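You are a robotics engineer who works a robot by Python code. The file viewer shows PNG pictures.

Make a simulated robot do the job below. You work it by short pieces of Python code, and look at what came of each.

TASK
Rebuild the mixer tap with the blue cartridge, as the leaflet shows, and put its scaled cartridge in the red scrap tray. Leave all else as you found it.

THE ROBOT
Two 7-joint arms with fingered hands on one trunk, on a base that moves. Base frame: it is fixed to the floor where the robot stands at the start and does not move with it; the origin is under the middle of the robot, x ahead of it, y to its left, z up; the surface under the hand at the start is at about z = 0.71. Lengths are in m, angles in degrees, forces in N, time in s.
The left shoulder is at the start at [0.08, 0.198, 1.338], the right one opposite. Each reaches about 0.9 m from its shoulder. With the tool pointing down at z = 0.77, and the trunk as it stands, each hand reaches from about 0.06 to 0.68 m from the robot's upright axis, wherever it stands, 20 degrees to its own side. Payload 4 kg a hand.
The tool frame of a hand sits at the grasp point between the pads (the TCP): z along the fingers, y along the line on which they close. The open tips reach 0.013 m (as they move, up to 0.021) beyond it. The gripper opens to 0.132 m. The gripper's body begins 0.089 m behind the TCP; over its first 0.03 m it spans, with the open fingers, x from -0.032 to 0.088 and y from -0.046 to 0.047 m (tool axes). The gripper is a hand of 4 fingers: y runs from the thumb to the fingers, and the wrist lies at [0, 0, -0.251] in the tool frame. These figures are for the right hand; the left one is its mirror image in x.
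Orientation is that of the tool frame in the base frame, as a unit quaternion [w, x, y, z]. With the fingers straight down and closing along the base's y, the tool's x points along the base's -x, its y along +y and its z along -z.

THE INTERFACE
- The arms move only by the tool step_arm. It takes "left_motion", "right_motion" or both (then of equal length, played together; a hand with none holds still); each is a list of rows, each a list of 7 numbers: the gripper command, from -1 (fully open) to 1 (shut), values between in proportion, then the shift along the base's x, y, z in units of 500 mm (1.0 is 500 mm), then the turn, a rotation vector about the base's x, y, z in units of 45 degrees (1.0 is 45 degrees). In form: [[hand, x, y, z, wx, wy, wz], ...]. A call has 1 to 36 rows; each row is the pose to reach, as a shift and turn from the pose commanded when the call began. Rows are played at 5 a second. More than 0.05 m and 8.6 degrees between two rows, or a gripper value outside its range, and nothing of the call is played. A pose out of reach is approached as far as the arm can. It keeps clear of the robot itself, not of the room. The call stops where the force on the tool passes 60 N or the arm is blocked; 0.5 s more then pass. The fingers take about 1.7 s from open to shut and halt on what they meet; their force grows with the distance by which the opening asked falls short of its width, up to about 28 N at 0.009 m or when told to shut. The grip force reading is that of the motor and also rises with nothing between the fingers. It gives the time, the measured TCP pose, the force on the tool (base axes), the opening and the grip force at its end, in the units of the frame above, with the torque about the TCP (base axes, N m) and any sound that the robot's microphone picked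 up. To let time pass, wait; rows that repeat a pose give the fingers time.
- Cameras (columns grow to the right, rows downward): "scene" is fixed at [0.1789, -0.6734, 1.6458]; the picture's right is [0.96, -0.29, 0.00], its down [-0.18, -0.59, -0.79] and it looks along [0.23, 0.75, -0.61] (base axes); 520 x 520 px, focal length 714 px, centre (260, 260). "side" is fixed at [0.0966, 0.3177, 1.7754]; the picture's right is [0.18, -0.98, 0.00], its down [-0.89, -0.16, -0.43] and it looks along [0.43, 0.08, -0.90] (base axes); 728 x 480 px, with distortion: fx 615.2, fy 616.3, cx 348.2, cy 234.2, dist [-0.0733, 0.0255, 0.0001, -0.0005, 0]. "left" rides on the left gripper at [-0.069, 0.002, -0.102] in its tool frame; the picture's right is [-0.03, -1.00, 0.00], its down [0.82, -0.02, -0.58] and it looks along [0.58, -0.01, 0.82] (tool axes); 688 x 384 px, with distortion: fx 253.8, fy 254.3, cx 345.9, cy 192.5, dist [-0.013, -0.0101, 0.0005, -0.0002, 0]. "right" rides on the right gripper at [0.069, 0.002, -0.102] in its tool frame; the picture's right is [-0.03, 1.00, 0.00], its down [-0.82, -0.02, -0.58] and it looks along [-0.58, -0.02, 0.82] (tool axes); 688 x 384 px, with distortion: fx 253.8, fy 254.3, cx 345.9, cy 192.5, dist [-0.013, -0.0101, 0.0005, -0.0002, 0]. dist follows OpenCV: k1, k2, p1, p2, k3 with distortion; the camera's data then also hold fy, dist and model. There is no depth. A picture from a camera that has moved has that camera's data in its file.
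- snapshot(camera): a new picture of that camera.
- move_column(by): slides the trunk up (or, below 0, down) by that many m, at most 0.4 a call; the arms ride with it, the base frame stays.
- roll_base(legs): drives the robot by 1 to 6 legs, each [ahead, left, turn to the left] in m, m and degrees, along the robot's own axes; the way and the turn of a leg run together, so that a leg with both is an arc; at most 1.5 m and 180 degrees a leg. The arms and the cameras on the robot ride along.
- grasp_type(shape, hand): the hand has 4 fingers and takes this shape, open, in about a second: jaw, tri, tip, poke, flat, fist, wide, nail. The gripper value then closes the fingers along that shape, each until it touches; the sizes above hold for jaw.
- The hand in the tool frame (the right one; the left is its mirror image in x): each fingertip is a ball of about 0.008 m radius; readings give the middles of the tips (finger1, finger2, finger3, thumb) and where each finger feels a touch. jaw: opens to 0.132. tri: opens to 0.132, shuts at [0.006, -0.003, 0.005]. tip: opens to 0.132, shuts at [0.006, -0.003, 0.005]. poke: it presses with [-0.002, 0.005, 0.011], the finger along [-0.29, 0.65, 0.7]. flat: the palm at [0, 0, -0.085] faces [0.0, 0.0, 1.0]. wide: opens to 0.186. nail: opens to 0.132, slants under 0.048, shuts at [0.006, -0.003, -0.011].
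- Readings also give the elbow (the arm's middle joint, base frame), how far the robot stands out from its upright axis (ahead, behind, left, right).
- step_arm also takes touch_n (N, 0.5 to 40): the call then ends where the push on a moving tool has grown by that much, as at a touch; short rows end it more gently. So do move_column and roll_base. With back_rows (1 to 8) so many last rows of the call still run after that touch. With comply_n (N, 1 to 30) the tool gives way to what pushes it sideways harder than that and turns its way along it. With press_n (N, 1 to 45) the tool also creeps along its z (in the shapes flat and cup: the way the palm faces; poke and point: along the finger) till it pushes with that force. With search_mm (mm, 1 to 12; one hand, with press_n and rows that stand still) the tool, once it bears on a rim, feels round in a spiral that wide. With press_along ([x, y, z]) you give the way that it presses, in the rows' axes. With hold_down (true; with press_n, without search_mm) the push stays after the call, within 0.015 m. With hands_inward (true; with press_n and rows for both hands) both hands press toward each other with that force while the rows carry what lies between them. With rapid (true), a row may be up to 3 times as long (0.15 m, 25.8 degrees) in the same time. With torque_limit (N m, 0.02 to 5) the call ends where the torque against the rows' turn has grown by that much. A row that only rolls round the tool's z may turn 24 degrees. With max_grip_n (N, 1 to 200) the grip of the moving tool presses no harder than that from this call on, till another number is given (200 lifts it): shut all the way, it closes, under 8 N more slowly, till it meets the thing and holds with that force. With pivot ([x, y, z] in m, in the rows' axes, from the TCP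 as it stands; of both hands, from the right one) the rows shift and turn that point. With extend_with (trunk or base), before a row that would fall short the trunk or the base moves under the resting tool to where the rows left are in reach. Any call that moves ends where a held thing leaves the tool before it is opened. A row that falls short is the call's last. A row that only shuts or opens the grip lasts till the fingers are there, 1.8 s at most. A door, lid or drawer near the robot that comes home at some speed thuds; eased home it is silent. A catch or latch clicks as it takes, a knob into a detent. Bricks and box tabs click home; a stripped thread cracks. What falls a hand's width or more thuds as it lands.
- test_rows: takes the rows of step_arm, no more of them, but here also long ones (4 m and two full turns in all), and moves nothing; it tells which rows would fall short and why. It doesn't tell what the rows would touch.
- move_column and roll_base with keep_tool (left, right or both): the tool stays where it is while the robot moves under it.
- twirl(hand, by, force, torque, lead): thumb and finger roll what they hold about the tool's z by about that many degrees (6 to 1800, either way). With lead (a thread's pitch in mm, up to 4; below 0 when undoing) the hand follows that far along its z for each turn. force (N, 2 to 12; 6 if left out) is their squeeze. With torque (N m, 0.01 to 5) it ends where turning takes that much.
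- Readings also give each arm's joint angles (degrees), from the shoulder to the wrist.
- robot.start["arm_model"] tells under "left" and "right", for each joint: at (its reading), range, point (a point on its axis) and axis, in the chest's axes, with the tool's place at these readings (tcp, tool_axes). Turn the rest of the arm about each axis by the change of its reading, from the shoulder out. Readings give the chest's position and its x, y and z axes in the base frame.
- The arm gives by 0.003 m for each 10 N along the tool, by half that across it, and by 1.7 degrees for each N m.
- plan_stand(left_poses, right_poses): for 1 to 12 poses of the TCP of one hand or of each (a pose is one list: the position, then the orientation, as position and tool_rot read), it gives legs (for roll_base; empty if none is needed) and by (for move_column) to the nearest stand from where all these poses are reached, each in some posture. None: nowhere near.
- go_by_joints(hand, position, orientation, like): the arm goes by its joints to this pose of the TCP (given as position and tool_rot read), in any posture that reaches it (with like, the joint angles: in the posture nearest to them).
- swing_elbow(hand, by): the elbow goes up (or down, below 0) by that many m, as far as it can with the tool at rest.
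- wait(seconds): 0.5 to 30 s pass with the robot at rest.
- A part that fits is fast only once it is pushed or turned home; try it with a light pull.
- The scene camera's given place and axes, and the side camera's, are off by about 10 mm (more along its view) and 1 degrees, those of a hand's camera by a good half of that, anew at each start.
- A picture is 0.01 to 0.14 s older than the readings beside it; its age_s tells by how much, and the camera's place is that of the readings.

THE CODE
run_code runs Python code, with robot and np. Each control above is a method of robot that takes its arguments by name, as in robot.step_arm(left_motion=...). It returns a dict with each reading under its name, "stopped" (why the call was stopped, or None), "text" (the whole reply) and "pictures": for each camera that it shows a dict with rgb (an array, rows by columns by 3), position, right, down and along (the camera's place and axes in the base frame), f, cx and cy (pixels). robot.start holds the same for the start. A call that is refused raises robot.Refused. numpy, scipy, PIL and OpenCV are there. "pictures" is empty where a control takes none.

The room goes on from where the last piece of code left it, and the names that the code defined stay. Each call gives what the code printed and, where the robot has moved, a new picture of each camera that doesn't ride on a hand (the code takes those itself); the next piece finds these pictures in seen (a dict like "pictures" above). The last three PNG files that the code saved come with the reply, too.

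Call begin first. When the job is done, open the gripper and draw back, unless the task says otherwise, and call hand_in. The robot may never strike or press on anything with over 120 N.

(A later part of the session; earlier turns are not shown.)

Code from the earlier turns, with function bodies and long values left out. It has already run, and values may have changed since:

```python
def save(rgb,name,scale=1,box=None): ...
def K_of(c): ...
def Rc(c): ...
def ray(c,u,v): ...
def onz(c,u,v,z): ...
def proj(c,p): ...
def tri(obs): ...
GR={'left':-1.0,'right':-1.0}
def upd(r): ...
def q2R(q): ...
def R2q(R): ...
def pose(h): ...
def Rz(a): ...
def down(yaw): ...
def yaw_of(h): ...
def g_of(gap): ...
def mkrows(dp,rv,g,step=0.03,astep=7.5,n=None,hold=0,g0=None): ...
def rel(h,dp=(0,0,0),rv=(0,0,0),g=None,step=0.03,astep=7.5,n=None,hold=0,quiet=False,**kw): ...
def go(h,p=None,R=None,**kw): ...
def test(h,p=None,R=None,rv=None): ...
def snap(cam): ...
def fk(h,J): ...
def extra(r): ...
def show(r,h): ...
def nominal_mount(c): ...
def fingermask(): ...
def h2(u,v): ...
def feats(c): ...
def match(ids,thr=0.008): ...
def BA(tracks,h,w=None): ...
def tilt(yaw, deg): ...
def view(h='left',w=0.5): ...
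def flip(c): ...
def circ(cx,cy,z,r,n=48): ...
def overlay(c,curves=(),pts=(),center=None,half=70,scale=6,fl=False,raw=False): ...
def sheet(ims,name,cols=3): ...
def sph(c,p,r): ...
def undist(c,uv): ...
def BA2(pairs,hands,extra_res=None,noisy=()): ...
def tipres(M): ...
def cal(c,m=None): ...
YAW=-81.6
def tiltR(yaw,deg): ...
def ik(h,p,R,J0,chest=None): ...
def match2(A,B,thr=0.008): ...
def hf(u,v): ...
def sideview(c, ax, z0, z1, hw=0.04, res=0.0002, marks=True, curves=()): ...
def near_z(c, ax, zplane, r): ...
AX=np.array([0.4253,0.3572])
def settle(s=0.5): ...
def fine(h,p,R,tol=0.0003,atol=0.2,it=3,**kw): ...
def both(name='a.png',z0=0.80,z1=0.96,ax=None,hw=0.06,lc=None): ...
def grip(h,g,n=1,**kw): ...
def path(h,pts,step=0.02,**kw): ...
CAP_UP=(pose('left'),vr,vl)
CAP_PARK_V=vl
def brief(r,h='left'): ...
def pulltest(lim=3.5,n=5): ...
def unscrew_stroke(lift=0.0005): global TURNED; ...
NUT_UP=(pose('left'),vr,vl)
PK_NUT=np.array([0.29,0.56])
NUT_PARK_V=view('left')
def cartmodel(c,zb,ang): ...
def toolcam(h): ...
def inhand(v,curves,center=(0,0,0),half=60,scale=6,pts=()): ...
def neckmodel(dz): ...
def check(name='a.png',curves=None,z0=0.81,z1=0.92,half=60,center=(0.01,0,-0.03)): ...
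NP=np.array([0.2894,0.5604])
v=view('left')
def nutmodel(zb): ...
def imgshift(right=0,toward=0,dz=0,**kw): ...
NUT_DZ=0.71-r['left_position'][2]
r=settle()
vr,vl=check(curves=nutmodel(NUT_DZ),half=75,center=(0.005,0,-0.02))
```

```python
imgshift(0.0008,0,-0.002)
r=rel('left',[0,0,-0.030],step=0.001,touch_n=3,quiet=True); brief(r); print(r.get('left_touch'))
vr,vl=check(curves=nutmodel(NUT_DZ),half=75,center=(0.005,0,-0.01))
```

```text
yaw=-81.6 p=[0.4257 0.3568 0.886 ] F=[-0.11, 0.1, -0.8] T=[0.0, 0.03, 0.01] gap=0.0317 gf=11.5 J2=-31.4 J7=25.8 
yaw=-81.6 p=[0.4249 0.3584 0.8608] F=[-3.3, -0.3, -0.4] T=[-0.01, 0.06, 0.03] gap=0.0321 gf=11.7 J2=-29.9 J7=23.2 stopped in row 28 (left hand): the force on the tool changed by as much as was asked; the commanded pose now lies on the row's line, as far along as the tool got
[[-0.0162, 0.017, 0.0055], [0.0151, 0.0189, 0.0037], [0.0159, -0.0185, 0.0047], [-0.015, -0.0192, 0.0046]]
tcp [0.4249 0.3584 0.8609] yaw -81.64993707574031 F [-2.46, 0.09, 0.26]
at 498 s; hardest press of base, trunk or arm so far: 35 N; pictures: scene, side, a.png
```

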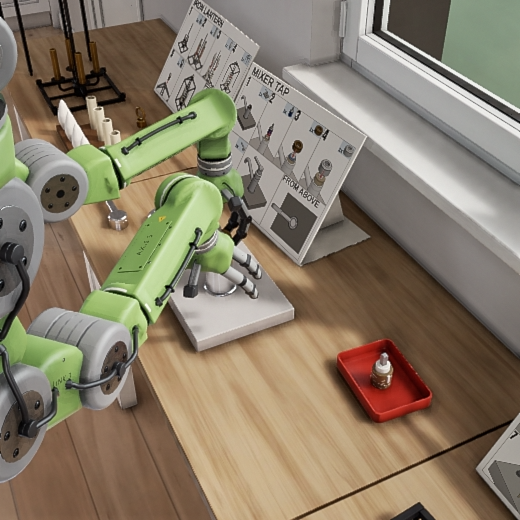

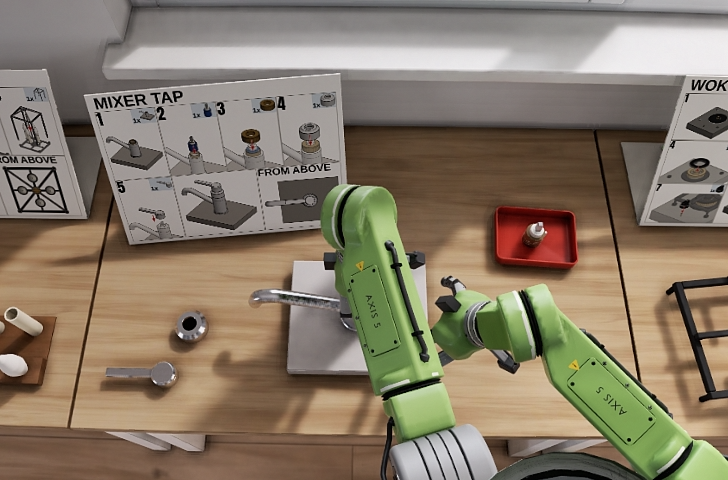

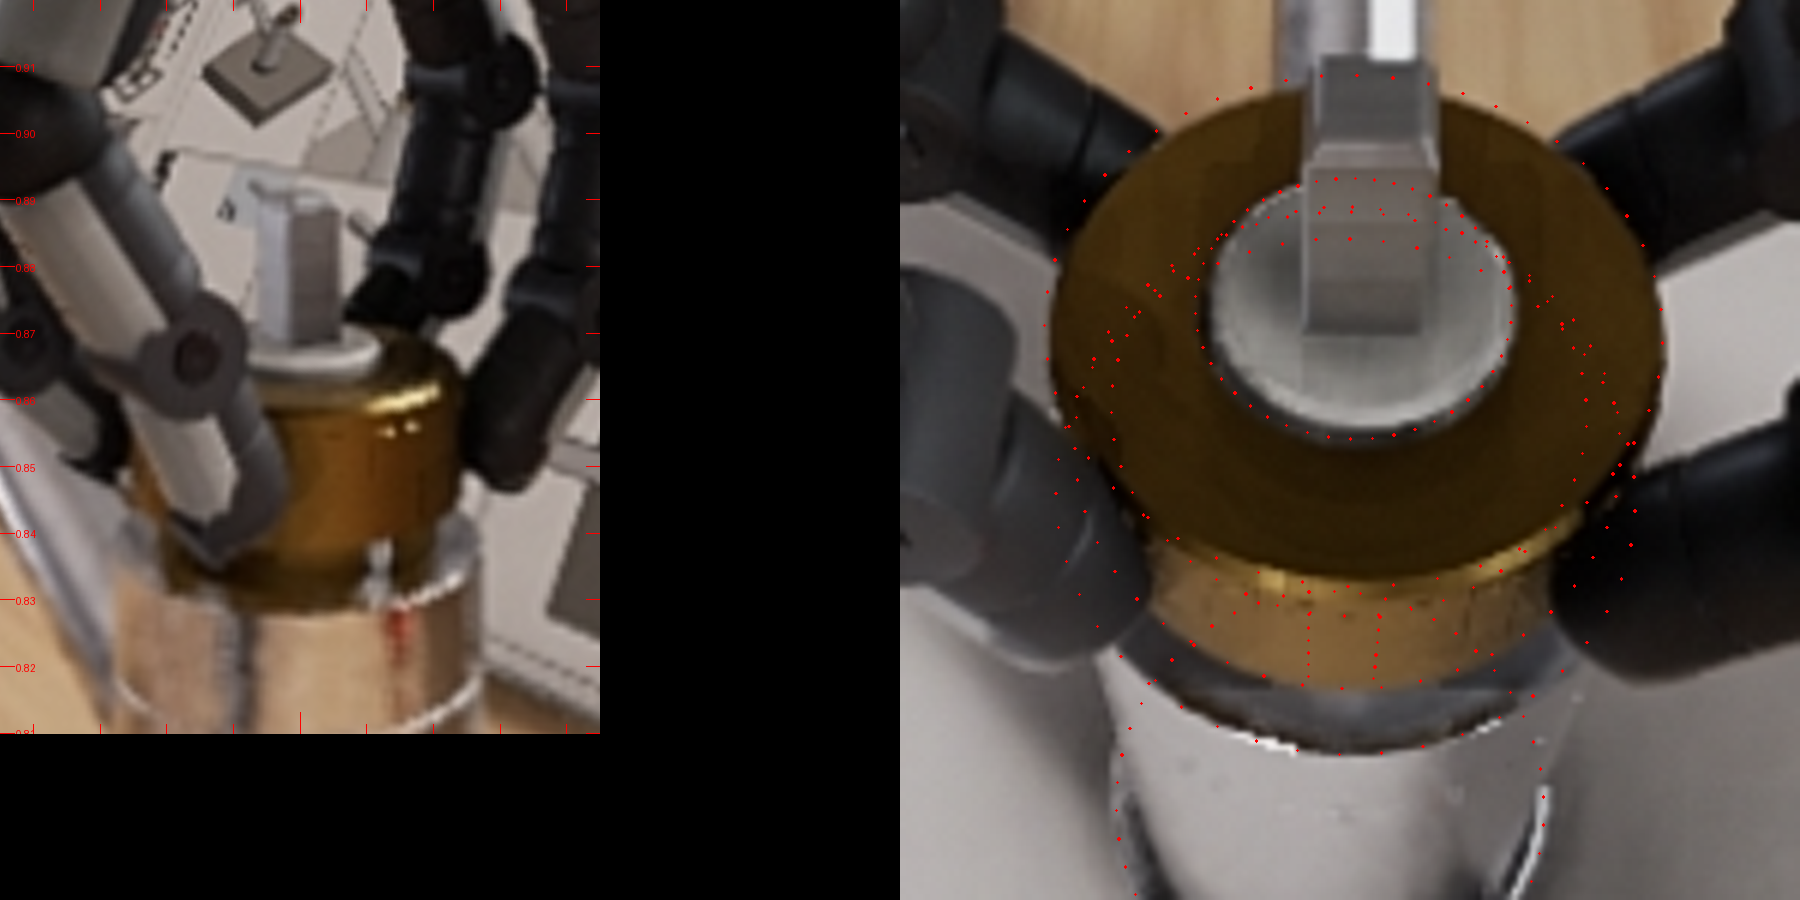

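```python
r=rel('left',[-0.0005,0,-0.001],n=1,hold=3,quiet=True); brief(r)
r=rel('left',[0,0,0.0007],n=1,hold=2,quiet=True); brief(r)
def regrip(ang=120,gn=12):
    GR['left']=g_of(0.052); r=upd(robot.step_arm(left_motion=[[GR['left'],0,0,0,0,0,0]]*2))
    r=rel('left',rv=[0,0,ang],n=8,hold=2,quiet=True)
    if r['stopped']: raise RuntimeError(r['stopped'])
    GR['left']=1.0; r=upd(robot.step_arm(left_motion=[[1,0,0,0,0,0,0]]*5,max_grip_n=gn)); brief(r); return r
r=regrip(); print(r.get('left_touch'))
r=rel('left',[0,0,-0.0012],n=1,hold=3,quiet=True); brief(r)
SCREWED=0
for k in range(4):
    r=rel('left',[0,0,-0.000125],rv=[0,0,-30],n=6,hold=3,torque_limit=0.25,quiet=True); brief(r); SCREWED+=30
    if r['stopped']: break
vr,vl=check(curves=[],half=75,center=(0.005,0,-0.01))
```

```text
yaw=-81.6 p=[0.4246 0.3583 0.8607] F=[0.27, 2.07, 1.55] T=[0.0, 0.04, 0.01] gap=0.0317 gf=12.1 J2=-30.2 J7=23.1 
yaw=-81.6 p=[0.4248 0.3584 0.8608] F=[-0.88, 1.6, 0.84] T=[-0.03, 0.06, 0.0] gap=0.0321 gf=12.3 J2=-30.0 J7=23.2 
yaw=38.1 p=[0.4243 0.3572 0.8605] F=[0.54, -0.4, -0.01] T=[-0.03, -0.02, -0.05] gap=0.0318 gf=12.1 J2=-33.3 J7=138.4 
[[-0.0151, 0.0194, 0.0051], [0.0162, 0.0193, 0.0051], [0.0155, -0.0192, 0.0047], [-0.0145, -0.0196, 0.005]]
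yaw=38.1 p=[0.4244 0.3573 0.8604] F=[1.48, -1.07, 0.25] T=[0.02, -0.04, -0.01] gap=0.0318 gf=12.0 J2=-33.1 J7=138.5 
yaw=8.0 p=[0.4241 0.3573 0.8603] F=[3.22, -1.74, -0.18] T=[0.01, -0.03, 0.03] gap=0.0315 gf=12.3 J2=-33.0 J7=108.9 
yaw=-22.0 p=[0.424  0.357  0.8602] F=[2.53, -1.38, 0.3] T=[-0.05, 0.01, 0.07] gap=0.0314 gf=11.8 J2=-32.9 J7=79.7 
yaw=-51.8 p=[0.4253 0.3568 0.8598] F=[1.59, -1.64, 0.09] T=[-0.06, 0.02, 0.01] gap=0.0312 gf=12.5 J2=-31.9 J7=50.9 
yaw=-82.0 p=[0.4249 0.3569 0.8596] F=[1.0, -1.44, 0.2] T=[-0.02, 0.0, 0.06] gap=0.0312 gf=11.9 J2=-30.7 J7=22.0 
tcp [0.4249 0.3569 0.8596] yaw -82.1350904537695 F [1.29, -0.9, 0.22]
at 517 s; hardest press of base, trunk or arm so far: 35 N; pictures: scene, side, a.png
```

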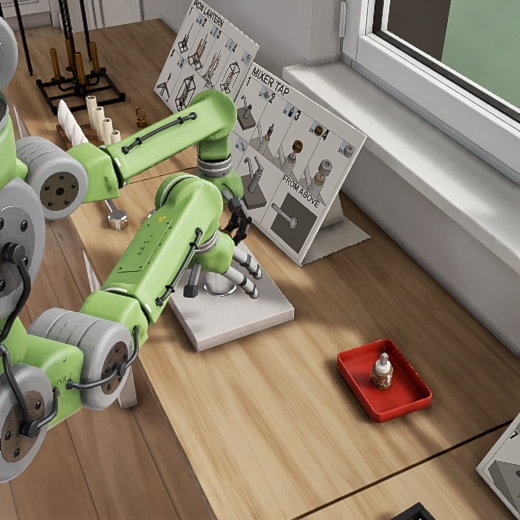

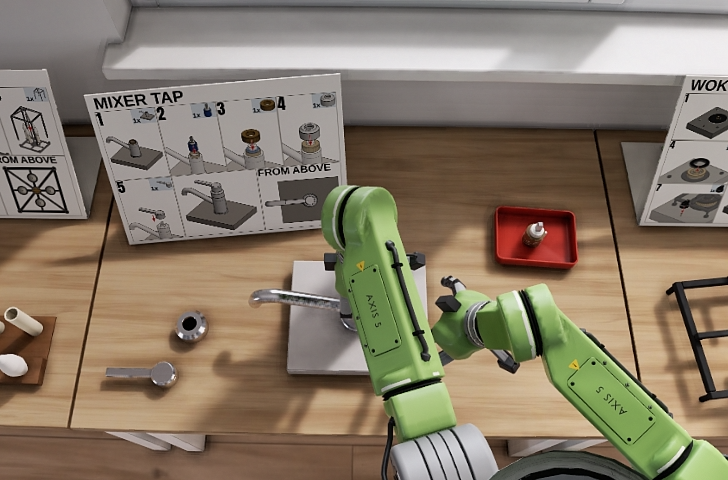

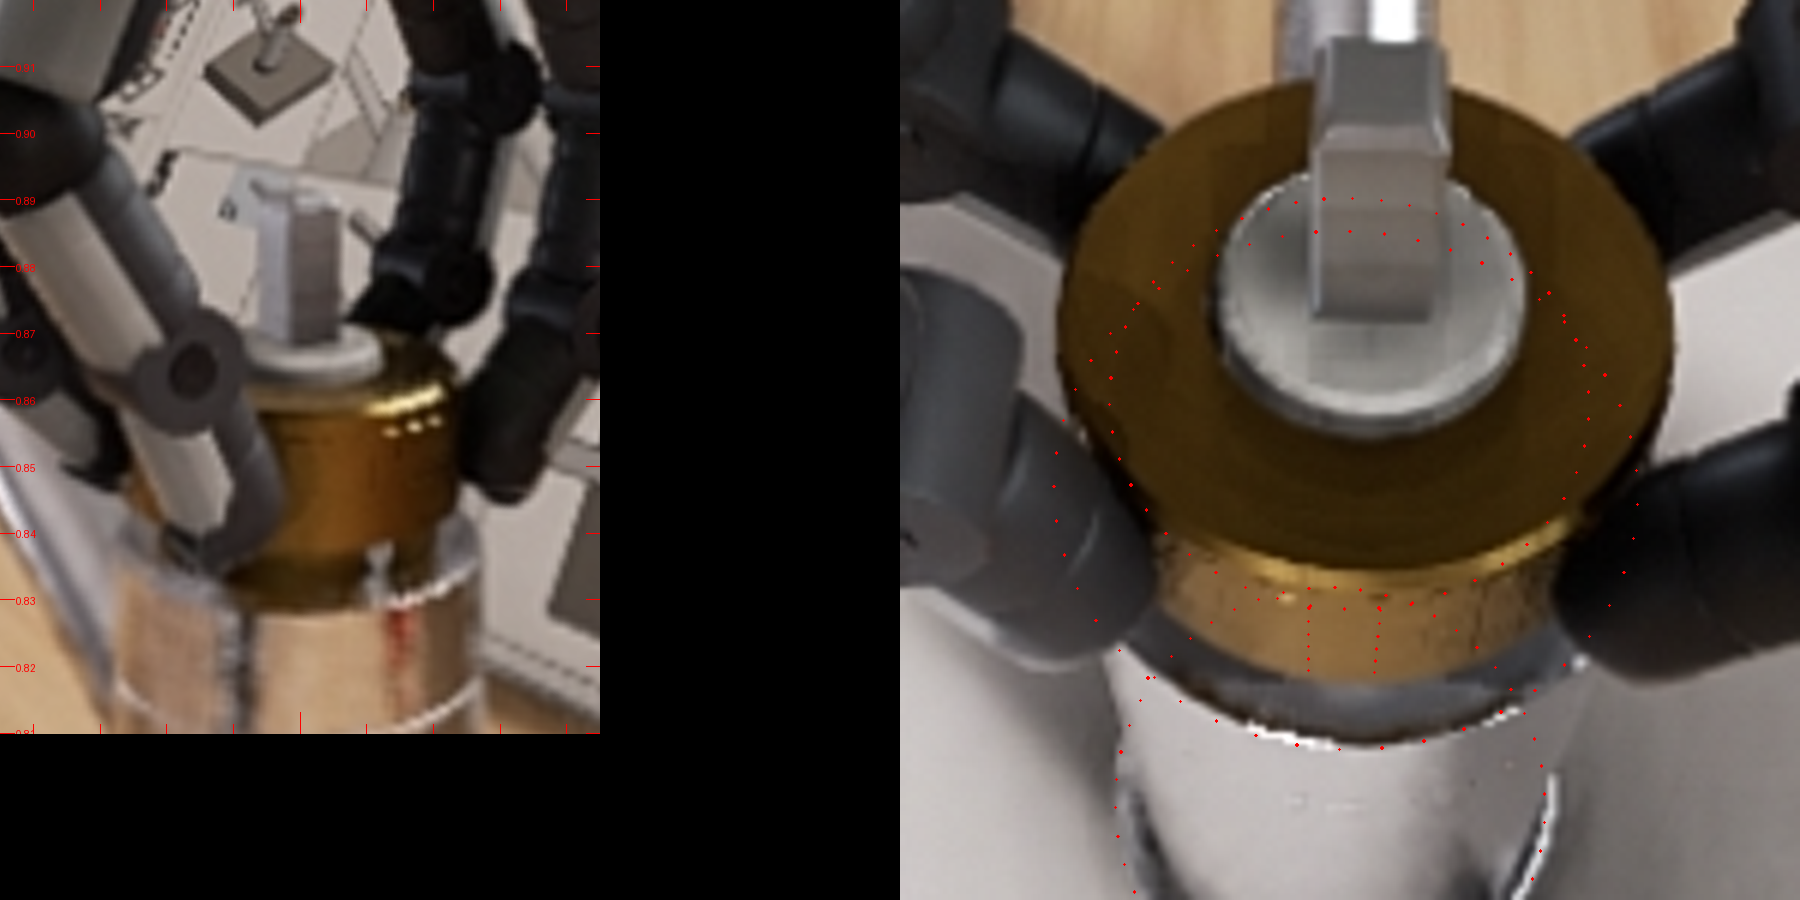

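```python
free=pulltest(lim=3,n=4); print('free',free)
def screw_stroke(lim=0.25,gn=12):
    global SCREWED
    regrip(120,gn)
    for k in range(3):
        y0=yaw_of('left')
        r=rel('left',[0,0,-0.000167],rv=[0,0,-40],n=8,hold=3,torque_limit=lim,quiet=True); brief(r); SCREWED+=y0-yaw_of('left')
        if r['stopped']: return True
    return False
if not free:
    r=rel('left',[0.0003,0,0],n=1,hold=1,quiet=True)
    for s in range(4):
        t=screw_stroke(); print('SCREWED',SCREWED)
        if t: break
vr,vl=check(curves=[],half=75,center=(0.005,0,-0.01))
```

```text
pull 0.003 [1.31, -1.6, -3.34]
free False
yaw=38.1 p=[0.4232 0.3575 0.8581] F=[-0.03, -0.24, 0.08] T=[0.04, -0.05, 0.01] gap=0.0325 gf=8.1 J2=-33.4 J7=138.2 
yaw=-2.1 p=[0.4235 0.3577 0.8578] F=[-0.88, 2.2, -0.09] T=[0.03, -0.02, 0.02] gap=0.0319 gf=12.0 J2=-33.1 J7=99.2 
yaw=-42.2 p=[0.4237 0.3579 0.8577] F=[1.71, 3.04, 0.21] T=[0.04, -0.06, 0.03] gap=0.0319 gf=12.0 J2=-32.3 J7=60.2 
yaw=-82.1 p=[0.4256 0.3568 0.8587] F=[1.86, 2.46, -0.07] T=[0.06, -0.01, 0.02] gap=0.0324 gf=12.2 J2=-30.7 J7=21.6 
SCREWED 240.20059231772842
yaw=38.1 p=[0.4264 0.3578 0.8578] F=[-0.37, 0.24, 0.18] T=[-0.01, 0.0, 0.05] gap=0.0331 gf=11.8 J2=-33.5 J7=137.6 
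yaw=-1.7 p=[0.4265 0.3579 0.8578] F=[1.36, -1.17, 0.12] T=[0.01, 0.0, -0.01] gap=0.033 gf=12.0 J2=-33.2 J7=99.1 
yaw=-41.8 p=[0.4266 0.3577 0.8576] F=[1.16, -1.3, 0.19] T=[-0.06, 0.04, 0.03] gap=0.033 gf=12.1 J2=-32.1 J7=60.4 
yaw=-81.6 p=[0.4265 0.3575 0.8575] F=[1.34, -1.23, 0.43] T=[0.02, -0.03, 0.03] gap=0.0323 gf=11.8 J2=-31.0 J7=21.7 
SCREWED 359.9159712816389
yaw=38.0 p=[0.4254 0.3564 0.8568] F=[0.75, -0.84, 0.07] T=[-0.04, -0.05, -0.03] gap=0.0307 gf=12.3 J2=-33.3 J7=137.7 
yaw=-1.8 p=[0.4249 0.3564 0.8567] F=[0.22, -0.41, -0.07] T=[-0.04, 0.01, 0.03] gap=0.03 gf=9.6 J2=-33.0 J7=99.0 
yaw=-41.8 p=[0.4247 0.358  0.8569] F=[0.88, -1.04, 0.17] T=[-0.06, -0.03, 0.03] gap=0.0301 gf=8.9 J2=-32.2 J7=60.1 
yaw=-82.1 p=[0.4249 0.3582 0.8566] F=[-1.55, 0.53, -0.16] T=[-0.03, 0.01, 0.06] gap=0.0302 gf=8.6 J2=-30.6 J7=21.5 
SCREWED 480.0796622272539
yaw=37.9 p=[0.4256 0.3578 0.8572] F=[0.67, -0.53, -0.1] T=[0.0, -0.04, 0.0] gap=0.031 gf=8.0 J2=-33.2 J7=137.8 
yaw=-2.1 p=[0.4255 0.357  0.856 ] F=[1.37, -0.73, -0.09] T=[0.0, -0.02, 0.07] gap=0.0316 gf=11.5 J2=-32.7 J7=98.9 
yaw=-41.9 p=[0.4253 0.3571 0.8562] F=[1.04, -1.31, 0.13] T=[0.04, -0.02, 0.03] gap=0.0306 gf=12.1 J2=-32.0 J7=60.0 
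yaw=-82.0 p=[0.4247 0.3576 0.8556] F=[1.37, -1.16, -0.1] T=[-0.04, 0.0, 0.06] gap=0.0316 gf=8.8 J2=-31.0 J7=21.5 
SCREWED 599.9732413119239
tcp [0.4247 0.3576 0.8556] yaw -81.97306641795788 F [0.78, -1.28, 0.41]
at 576 s; hardest press of base, trunk or arm so far: 35 N; pictures: scene, side, a.png
```

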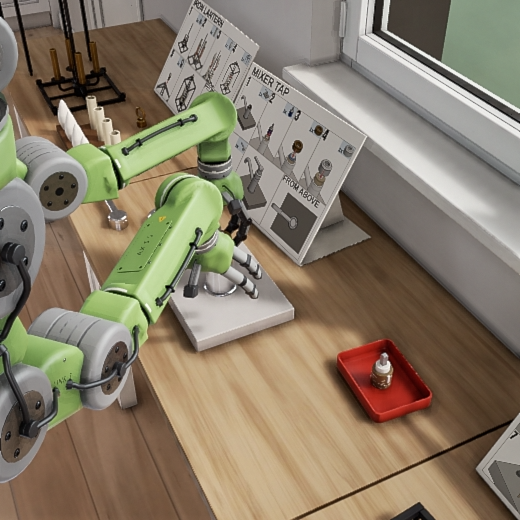

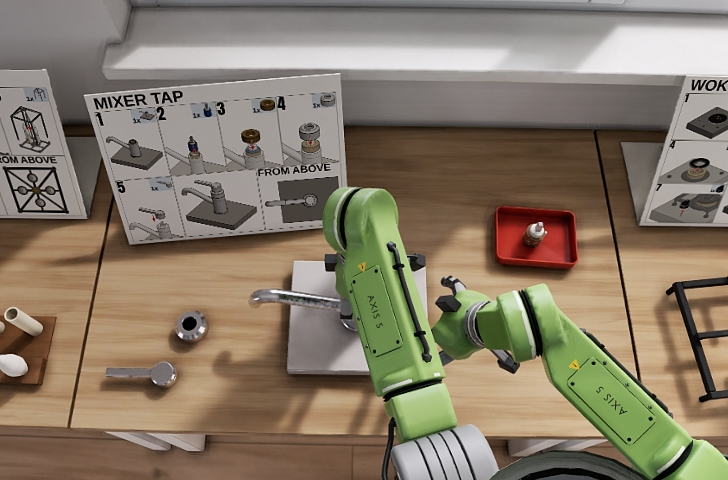

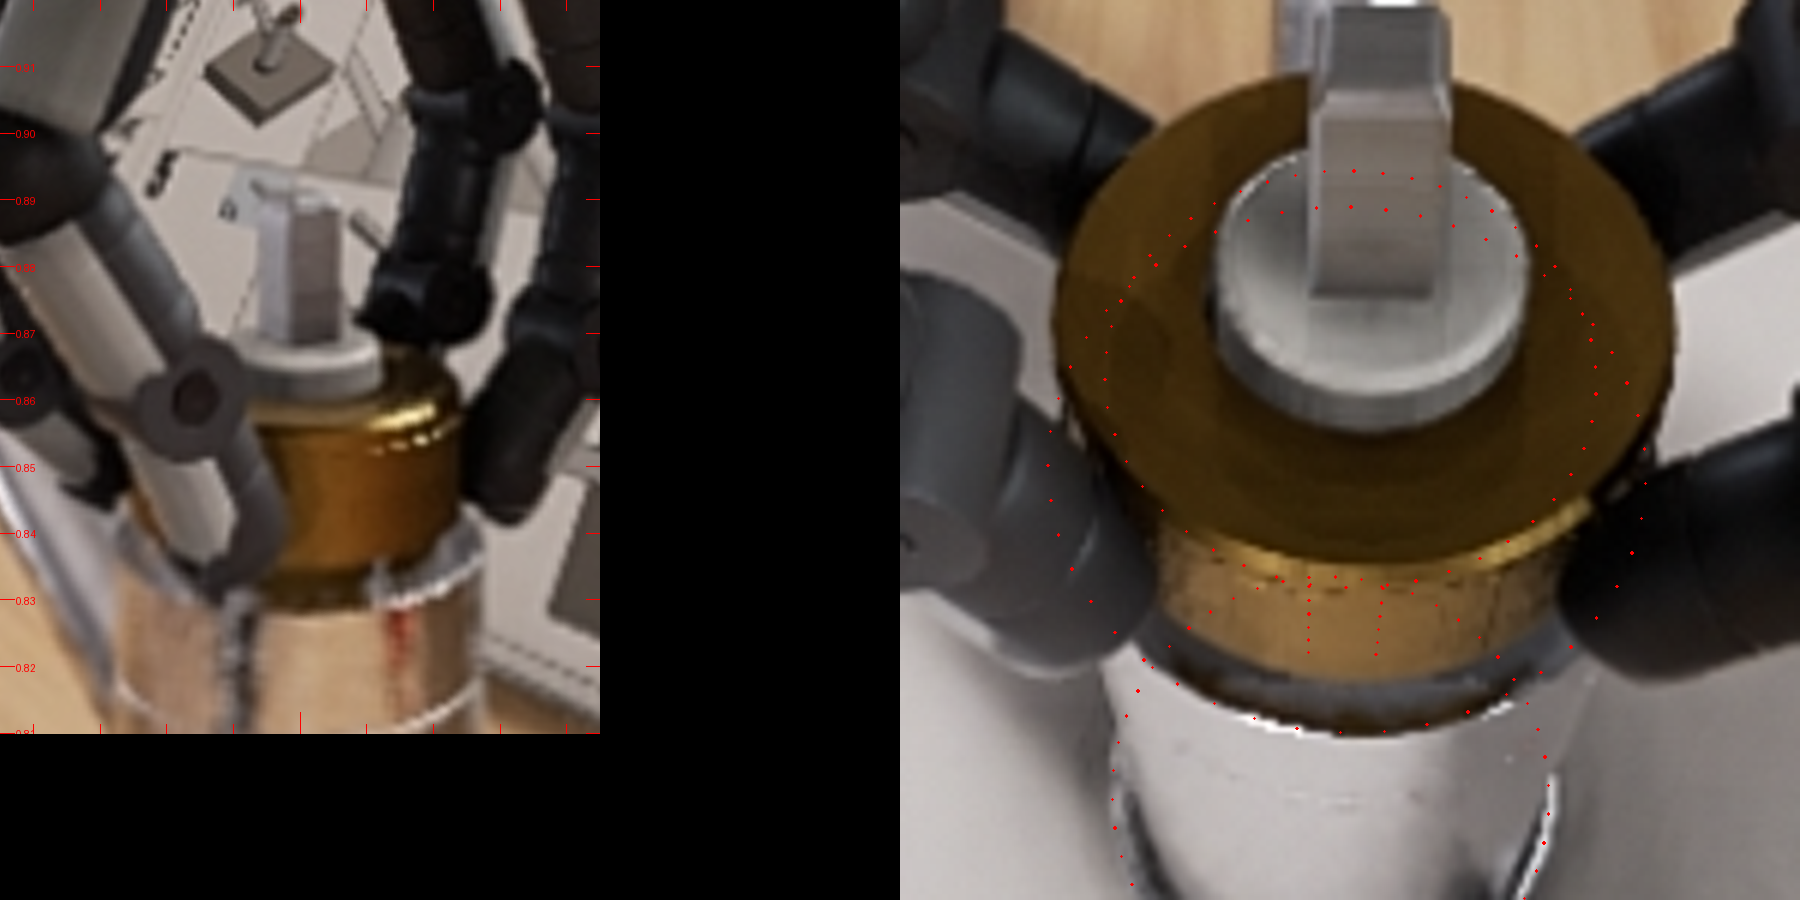

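```python
GR['left']=g_of(0.052); r=upd(robot.step_arm(left_motion=[[GR['left'],0,0,0,0,0,0]]*2))
r=rel('left',[0.0002,0,0.0018],n=1,hold=1,quiet=True)
for s in range(5):
    t=screw_stroke(0.25,16); print('SCREWED',SCREWED)
    if t: break
vr,vl=check(curves=[],half=75,center=(0.005,0,-0.01))
```

```text
yaw=38.2 p=[0.4242 0.3579 0.8582] F=[0.15, -0.21, -0.04] T=[-0.01, 0.03, -0.01] gap=0.0325 gf=10.6 J2=-33.6 J7=138.1 
yaw=-1.7 p=[0.4246 0.3581 0.858 ] F=[-1.96, 0.15, 0.1] T=[0.01, 0.0, 0.03] gap=0.032 gf=12.7 J2=-32.8 J7=99.5 
yaw=-41.7 p=[0.4247 0.3583 0.8578] F=[-0.1, 1.72, 0.39] T=[0.0, 0.01, 0.05] gap=0.0313 gf=11.5 J2=-31.9 J7=60.6 
yaw=-81.7 p=[0.4244 0.3575 0.8581] F=[0.81, 0.56, -0.05] T=[0.0, 0.01, 0.01] gap=0.0314 gf=11.0 J2=-30.5 J7=22.1 
SCREWED 719.8726563004418
yaw=37.8 p=[0.4245 0.3571 0.8573] F=[0.35, -0.25, 0.04] T=[-0.01, 0.01, -0.03] gap=0.0317 gf=16.1 J2=-33.2 J7=137.8 
yaw=-1.8 p=[0.4244 0.3573 0.857 ] F=[0.97, -1.06, 0.24] T=[0.0, 0.05, -0.01] gap=0.0317 gf=16.2 J2=-32.9 J7=98.9 
yaw=-41.7 p=[0.4246 0.3575 0.8568] F=[0.67, -0.6, -0.22] T=[-0.01, 0.03, 0.05] gap=0.032 gf=15.9 J2=-31.9 J7=60.5 
yaw=-81.7 p=[0.4241 0.3579 0.8569] F=[2.25, 1.49, -0.21] T=[0.06, 0.05, 0.06] gap=0.0319 gf=15.6 J2=-30.9 J7=21.8 
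SCREWED 839.4095666069034
yaw=38.2 p=[0.4253 0.3579 0.8566] F=[-0.15, 0.26, 0.18] T=[0.0, -0.02, 0.02] gap=0.0323 gf=15.8 J2=-33.5 J7=137.9 
yaw=-1.8 p=[0.4253 0.3579 0.8564] F=[1.88, -0.25, -0.02] T=[-0.05, 0.03, 0.01] gap=0.0323 gf=16.2 J2=-32.8 J7=98.9 
yaw=-42.1 p=[0.4253 0.3578 0.8562] F=[0.72, -1.17, 0.23] T=[-0.04, 0.02, 0.02] gap=0.0323 gf=16.5 J2=-31.9 J7=60.0 
yaw=-81.7 p=[0.4252 0.3578 0.8562] F=[1.96, -0.9, 0.12] T=[0.0, -0.01, 0.05] gap=0.0323 gf=15.6 J2=-30.8 J7=21.7 
SCREWED 959.3087432995894
yaw=37.9 p=[0.4246 0.3577 0.8557] F=[-0.11, 0.35, -0.02] T=[-0.05, 0.01, -0.04] gap=0.0325 gf=16.4 J2=-33.1 J7=137.7 
yaw=-1.6 p=[0.4246 0.358  0.8554] F=[1.19, -0.55, 0.07] T=[-0.01, 0.0, -0.01] gap=0.0324 gf=16.3 J2=-32.9 J7=98.9 
yaw=-41.8 p=[0.4248 0.358  0.8555] F=[0.22, -0.96, 0.1] T=[0.02, 0.0, 0.05] gap=0.0326 gf=16.1 J2=-32.2 J7=60.2 
yaw=-81.8 p=[0.4247 0.3578 0.8554] F=[1.42, -1.27, -0.12] T=[0.01, -0.01, 0.13] gap=0.0323 gf=16.2 J2=-31.0 J7=21.7 
SCREWED 1079.0405506161057
yaw=37.8 p=[0.4249 0.3575 0.8557] F=[0.03, -0.41, 0.22] T=[-0.02, -0.01, 0.01] gap=0.0307 gf=11.3 J2=-33.4 J7=137.4 
yaw=14.4 p=[0.4247 0.3576 0.8554] F=[1.5, -0.4, 0.1] T=[0.01, -0.02, 0.04] gap=0.0306 gf=16.0 J2=-32.9 J7=114.5 stopped in row 6 (left hand): the torque grew by the amount asked; the commanded pose is now the measured one
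SCREWED 1102.4888950356371
tcp [0.4247 0.3576 0.8554] yaw 14.25014382564538 F [1.08, -1.49, -0.37]
at 639 s; hardest press of base, trunk or arm so far: 35 N; pictures: scene, side, a.png
```

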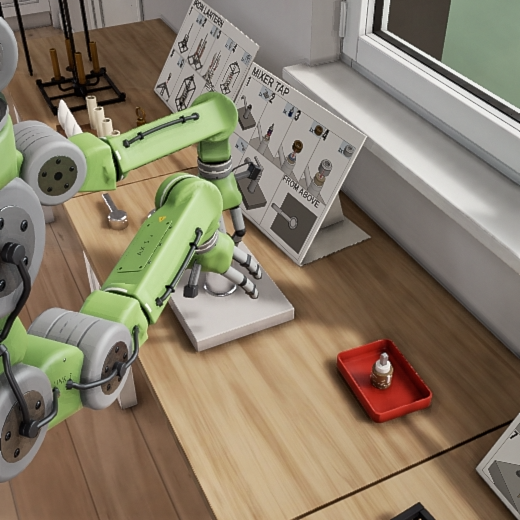

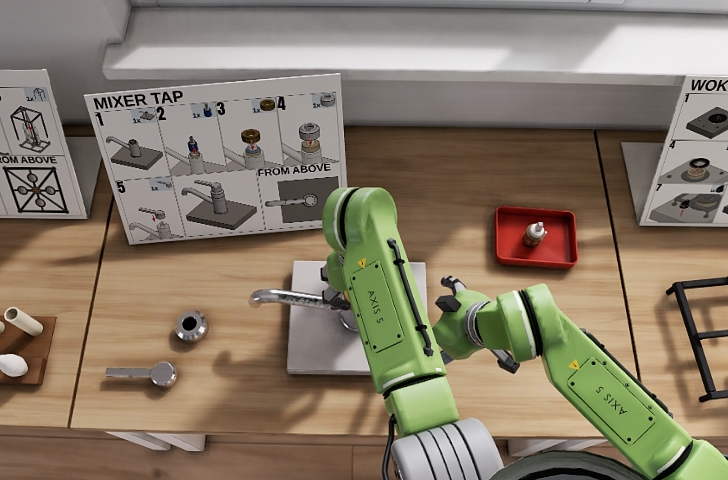

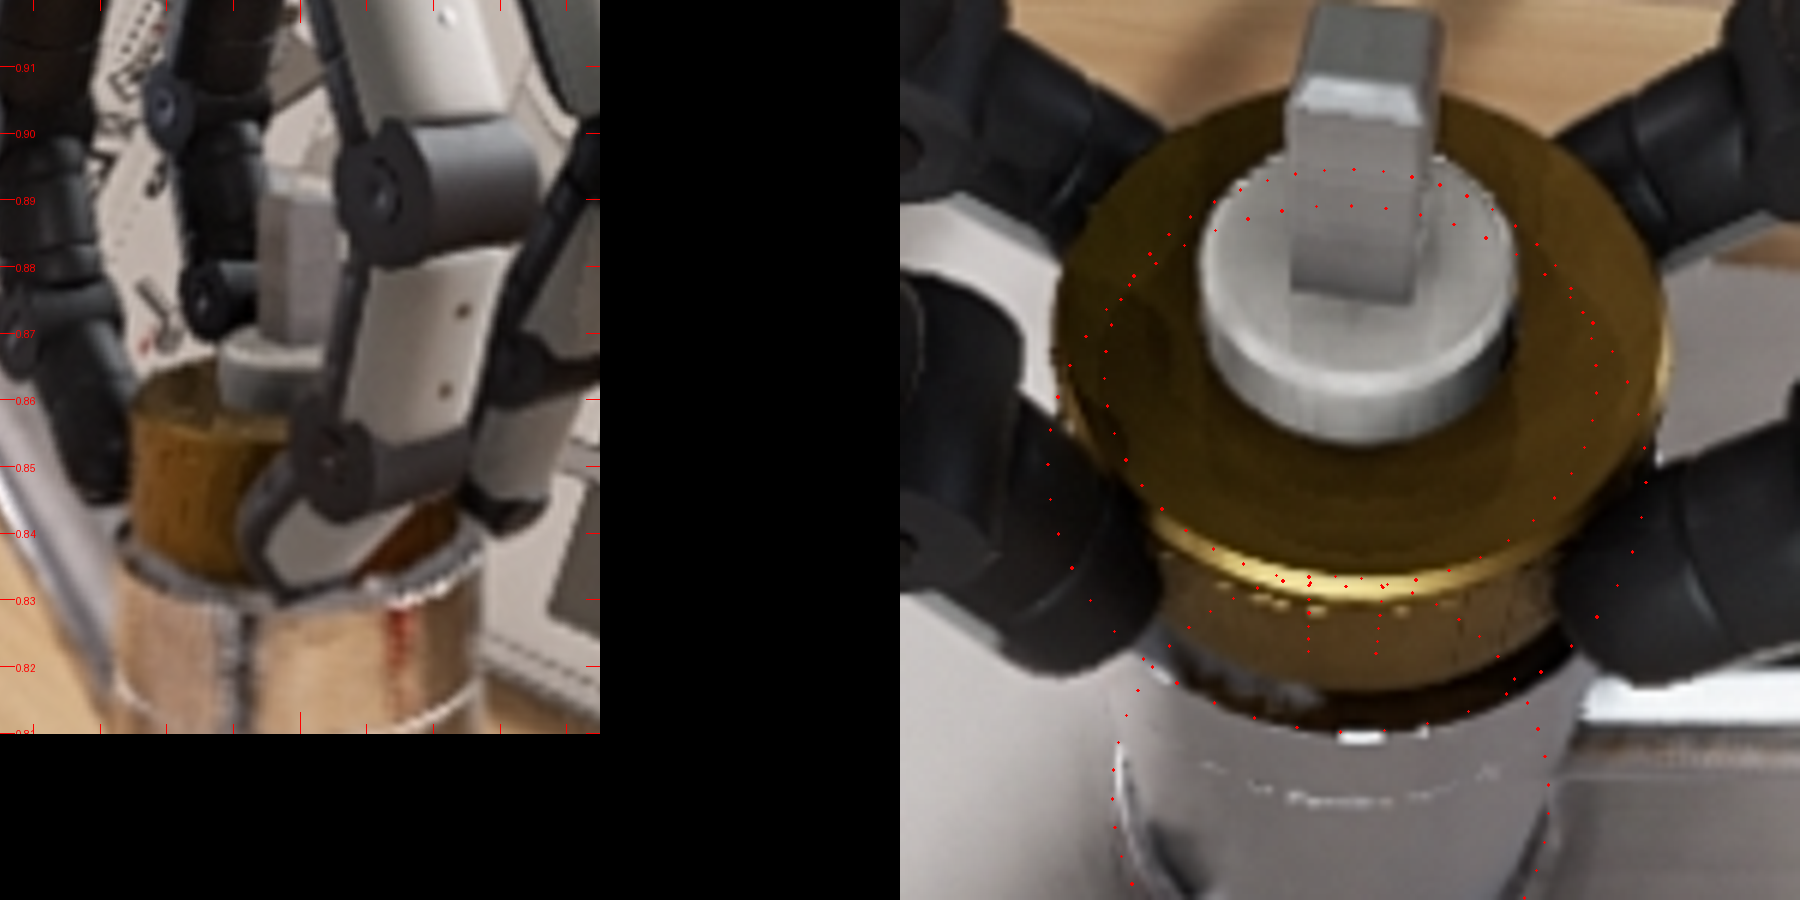

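```python
for k in range(6):
    r=rel('left',rv=[0,0,-1.0],n=2,hold=2,torque_limit=0.3,quiet=True); brief(r)
    if r['stopped'] or r['left_wrist_torque'][2]>0.27: break
```

```text
yaw=13.9 p=[0.4247 0.3576 0.8554] F=[1.39, -1.3, 0.02] T=[0.0, -0.06, 0.15] gap=0.0306 gf=15.8 J2=-32.8 J7=114.0 
yaw=12.7 p=[0.4247 0.3576 0.8554] F=[1.51, -1.34, -0.09] T=[0.02, -0.01, 0.22] gap=0.0306 gf=15.9 J2=-32.9 J7=113.0 
yaw=11.8 p=[0.4247 0.3576 0.8554] F=[1.26, -1.45, -0.07] T=[0.01, -0.01, 0.29] gap=0.0306 gf=15.7 J2=-32.8 J7=112.2
at 642 s; hardest press of base, trunk or arm so far: 35 N; pictures: scene, side
```

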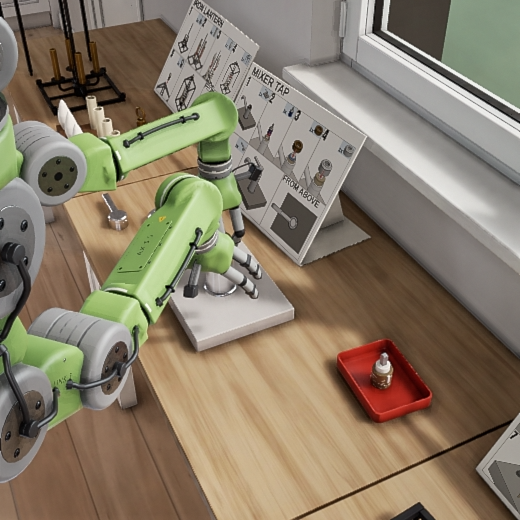

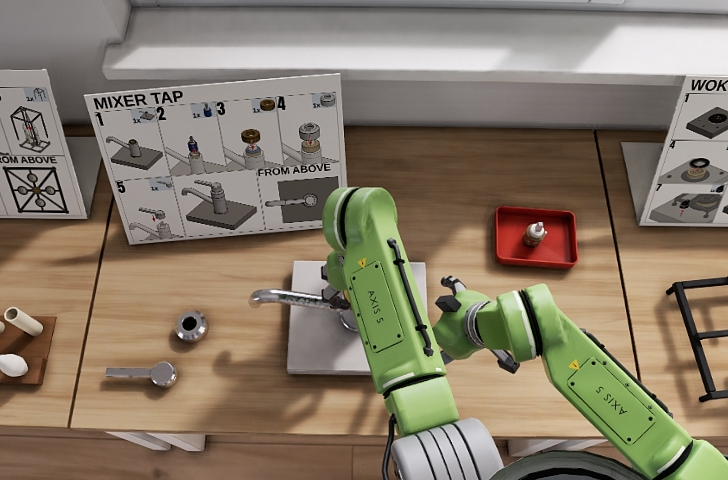

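```python
r=rel('left',rv=[0,0,2.0],n=2,hold=1,quiet=True); brief(r)
r=grip('left',g_of(0.055),2); r=grip('left',g_of(0.07),2)
r=rel('left',rv=[0,0,-81.6-yaw_of('left')],n=8,hold=1)
path('left',[([*AX,0.915],down(YAW))],step=0.01)
vr=view('right'); vl=view('left',0)
sheet([sideview(v,AX,0.81,0.92,hw=0.045,res=0.00015) for v in (CAP_UP[1],vr)],'b.png')
CP=np.array([0.3615,0.646])
path('left',[([0.39,0.51,0.915],down(-115)),([*CP,0.915],down(-150)),([*CP,0.765],down(-150))],step=0.018)
r=settle()
path('left',[([*CP,0.727],down(-150))],step=0.005,touch_n=4,hold=1)
v=view('left'); print(v['tcp'])
def capmodel(zb): return [circ(0,0,zb+0.0325,0.0205),circ(0,0,zb+0.0325,0.0125),circ(0,0,zb,0.027)]
sheet([inhand(v,capmodel(0.71-v['tcp'][2]),half=80,scale=4),inhand(CAP_PARK_V,capmodel(0.71-0.726),half=80,scale=4)],'a.png')
```

```text
yaw=13.2 p=[0.4247 0.3576 0.8553] F=[0.6, -1.4, -0.4] T=[0.02, -0.02, 0.1] gap=0.0307 gf=16.2 J2=-32.7 J7=113.4 
t=644.5 stop=None left p=[0.4243 0.3578 0.8554] yaw=13.1 zax=[-0.0035 -0.0044 -1.    ] F=[-0.3, 1.2, 0.9] T=[0.01, -0.03, -0.03] gap=0.0557 gf=0.1 J=[24.9, -32.7, 94.2, 28.2, 35.3, -109.3, 113.3]
   >> left joints allow a turn about the tool's z of: [300.0, -60.0]
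   tips [[-0.0176, 0.0355, 0.0055], [0.0179, 0.0348, 0.0049], [0.0175, -0.0346, 0.0052], [-0.0178, -0.0365, 0.005]]
t=645.5 stop=None left p=[0.4244 0.3578 0.8554] yaw=13.1 zax=[-0.0035 -0.0044 -1.    ] F=[0.8, 0.0, 0.9] T=[-0.02, 0.01, -0.01] gap=0.0692 gf=0.1 J=[24.9, -32.7, 94.2, 28.2, 35.3, -109.3, 113.4]
   >> left joints allow a turn about the tool's z of: [300.0, -60.0]
   tips [[-0.0181, 0.0431, 0.0055], [0.0184, 0.0424, 0.0048], [0.0184, -0.0437, 0.0052], [-0.0182, -0.0435, 0.0047]]
t=647.5 stop=None left p=[0.4244 0.3578 0.8559] yaw=-81.6 zax=[-0.0013 -0.0015 -1.    ] F=[0.6, -0.8, -0.5] T=[-0.04, -0.02, -0.02] gap=0.0691 gf=0.1 J=[24.9, -30.9, 85.3, 39.6, 38.3, -115.3, 21.9]
   >> left joints allow a turn about the tool's z of: [210.0, -150.0]
t=649.2 stop=None left p=[0.4252 0.3565 0.9148] yaw=-81.2 zax=[ 0.0015 -0.0013 -1.    ] F=[-0.3, 0.5, -0.4] T=[0.0, -0.02, -0.03] gap=0.0691 gf=0.0 J=[24.8, -33.5, 95.4, 38.5, 43.8, -124.9, 27.7]
   >> left joints allow a turn about the tool's z of: [230.0, -140.0]
t=652.0 stop=None left p=[0.3912 0.5109 0.915 ] yaw=-114.9 zax=[ 0.0011 -0.0017 -1.    ] F=[0.4, 0.3, 1.3] T=[-0.01, -0.02, 0.02] gap=0.0691 gf=0.0 J=[45.2, -12.3, 79.0, 35.5, 45.7, -127.8, -24.7]
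   >> left joints allow a turn about the tool's z of: [170.0, -200.0]
t=654.2 stop=None left p=[0.36   0.646  0.9139] yaw=-150.5 zax=[-0.0028 -0.0049 -1.    ] F=[-0.2, -0.4, -0.5] T=[0.0, 0.01, 0.01] gap=0.0691 gf=0.0 J=[58.0, 17.0, 53.3, 29.4, 43.4, -124.2, -75.1]
   >> left joints allow a turn about the tool's z of: [110.0, -250.0]
t=656.4 stop=None left p=[0.3621 0.6456 0.7652] yaw=-149.9 zax=[-0.0019 -0.0005 -1.    ] F=[-0.6, -0.1, -0.8] T=[0.01, 0.0, 0.0] gap=0.0691 gf=0.0 J=[57.8, 28.3, 24.7, 25.5, 28.0, -93.7, -89.6]
   >> left joints allow a turn about the tool's z of: [80.0, -260.0]
t=659.1 stop=None left p=[0.3614 0.646  0.727 ] yaw=-149.9 zax=[-0.0005  0.0019 -1.    ] F=[-0.3, 0.2, 0.4] T=[-0.02, 0.04, 0.0] gap=0.0691 gf=0.1 J=[57.9, 37.5, 11.6, 20.8, 23.6, -82.5, -94.0]
   >> left joints allow a turn about the tool's z of: [80.0, -270.0]
[0.3616 0.6461 0.7271]
at 660 s; hardest press of base, trunk or arm so far: 35 N; pictures: scene, side, b.png, a.png
```

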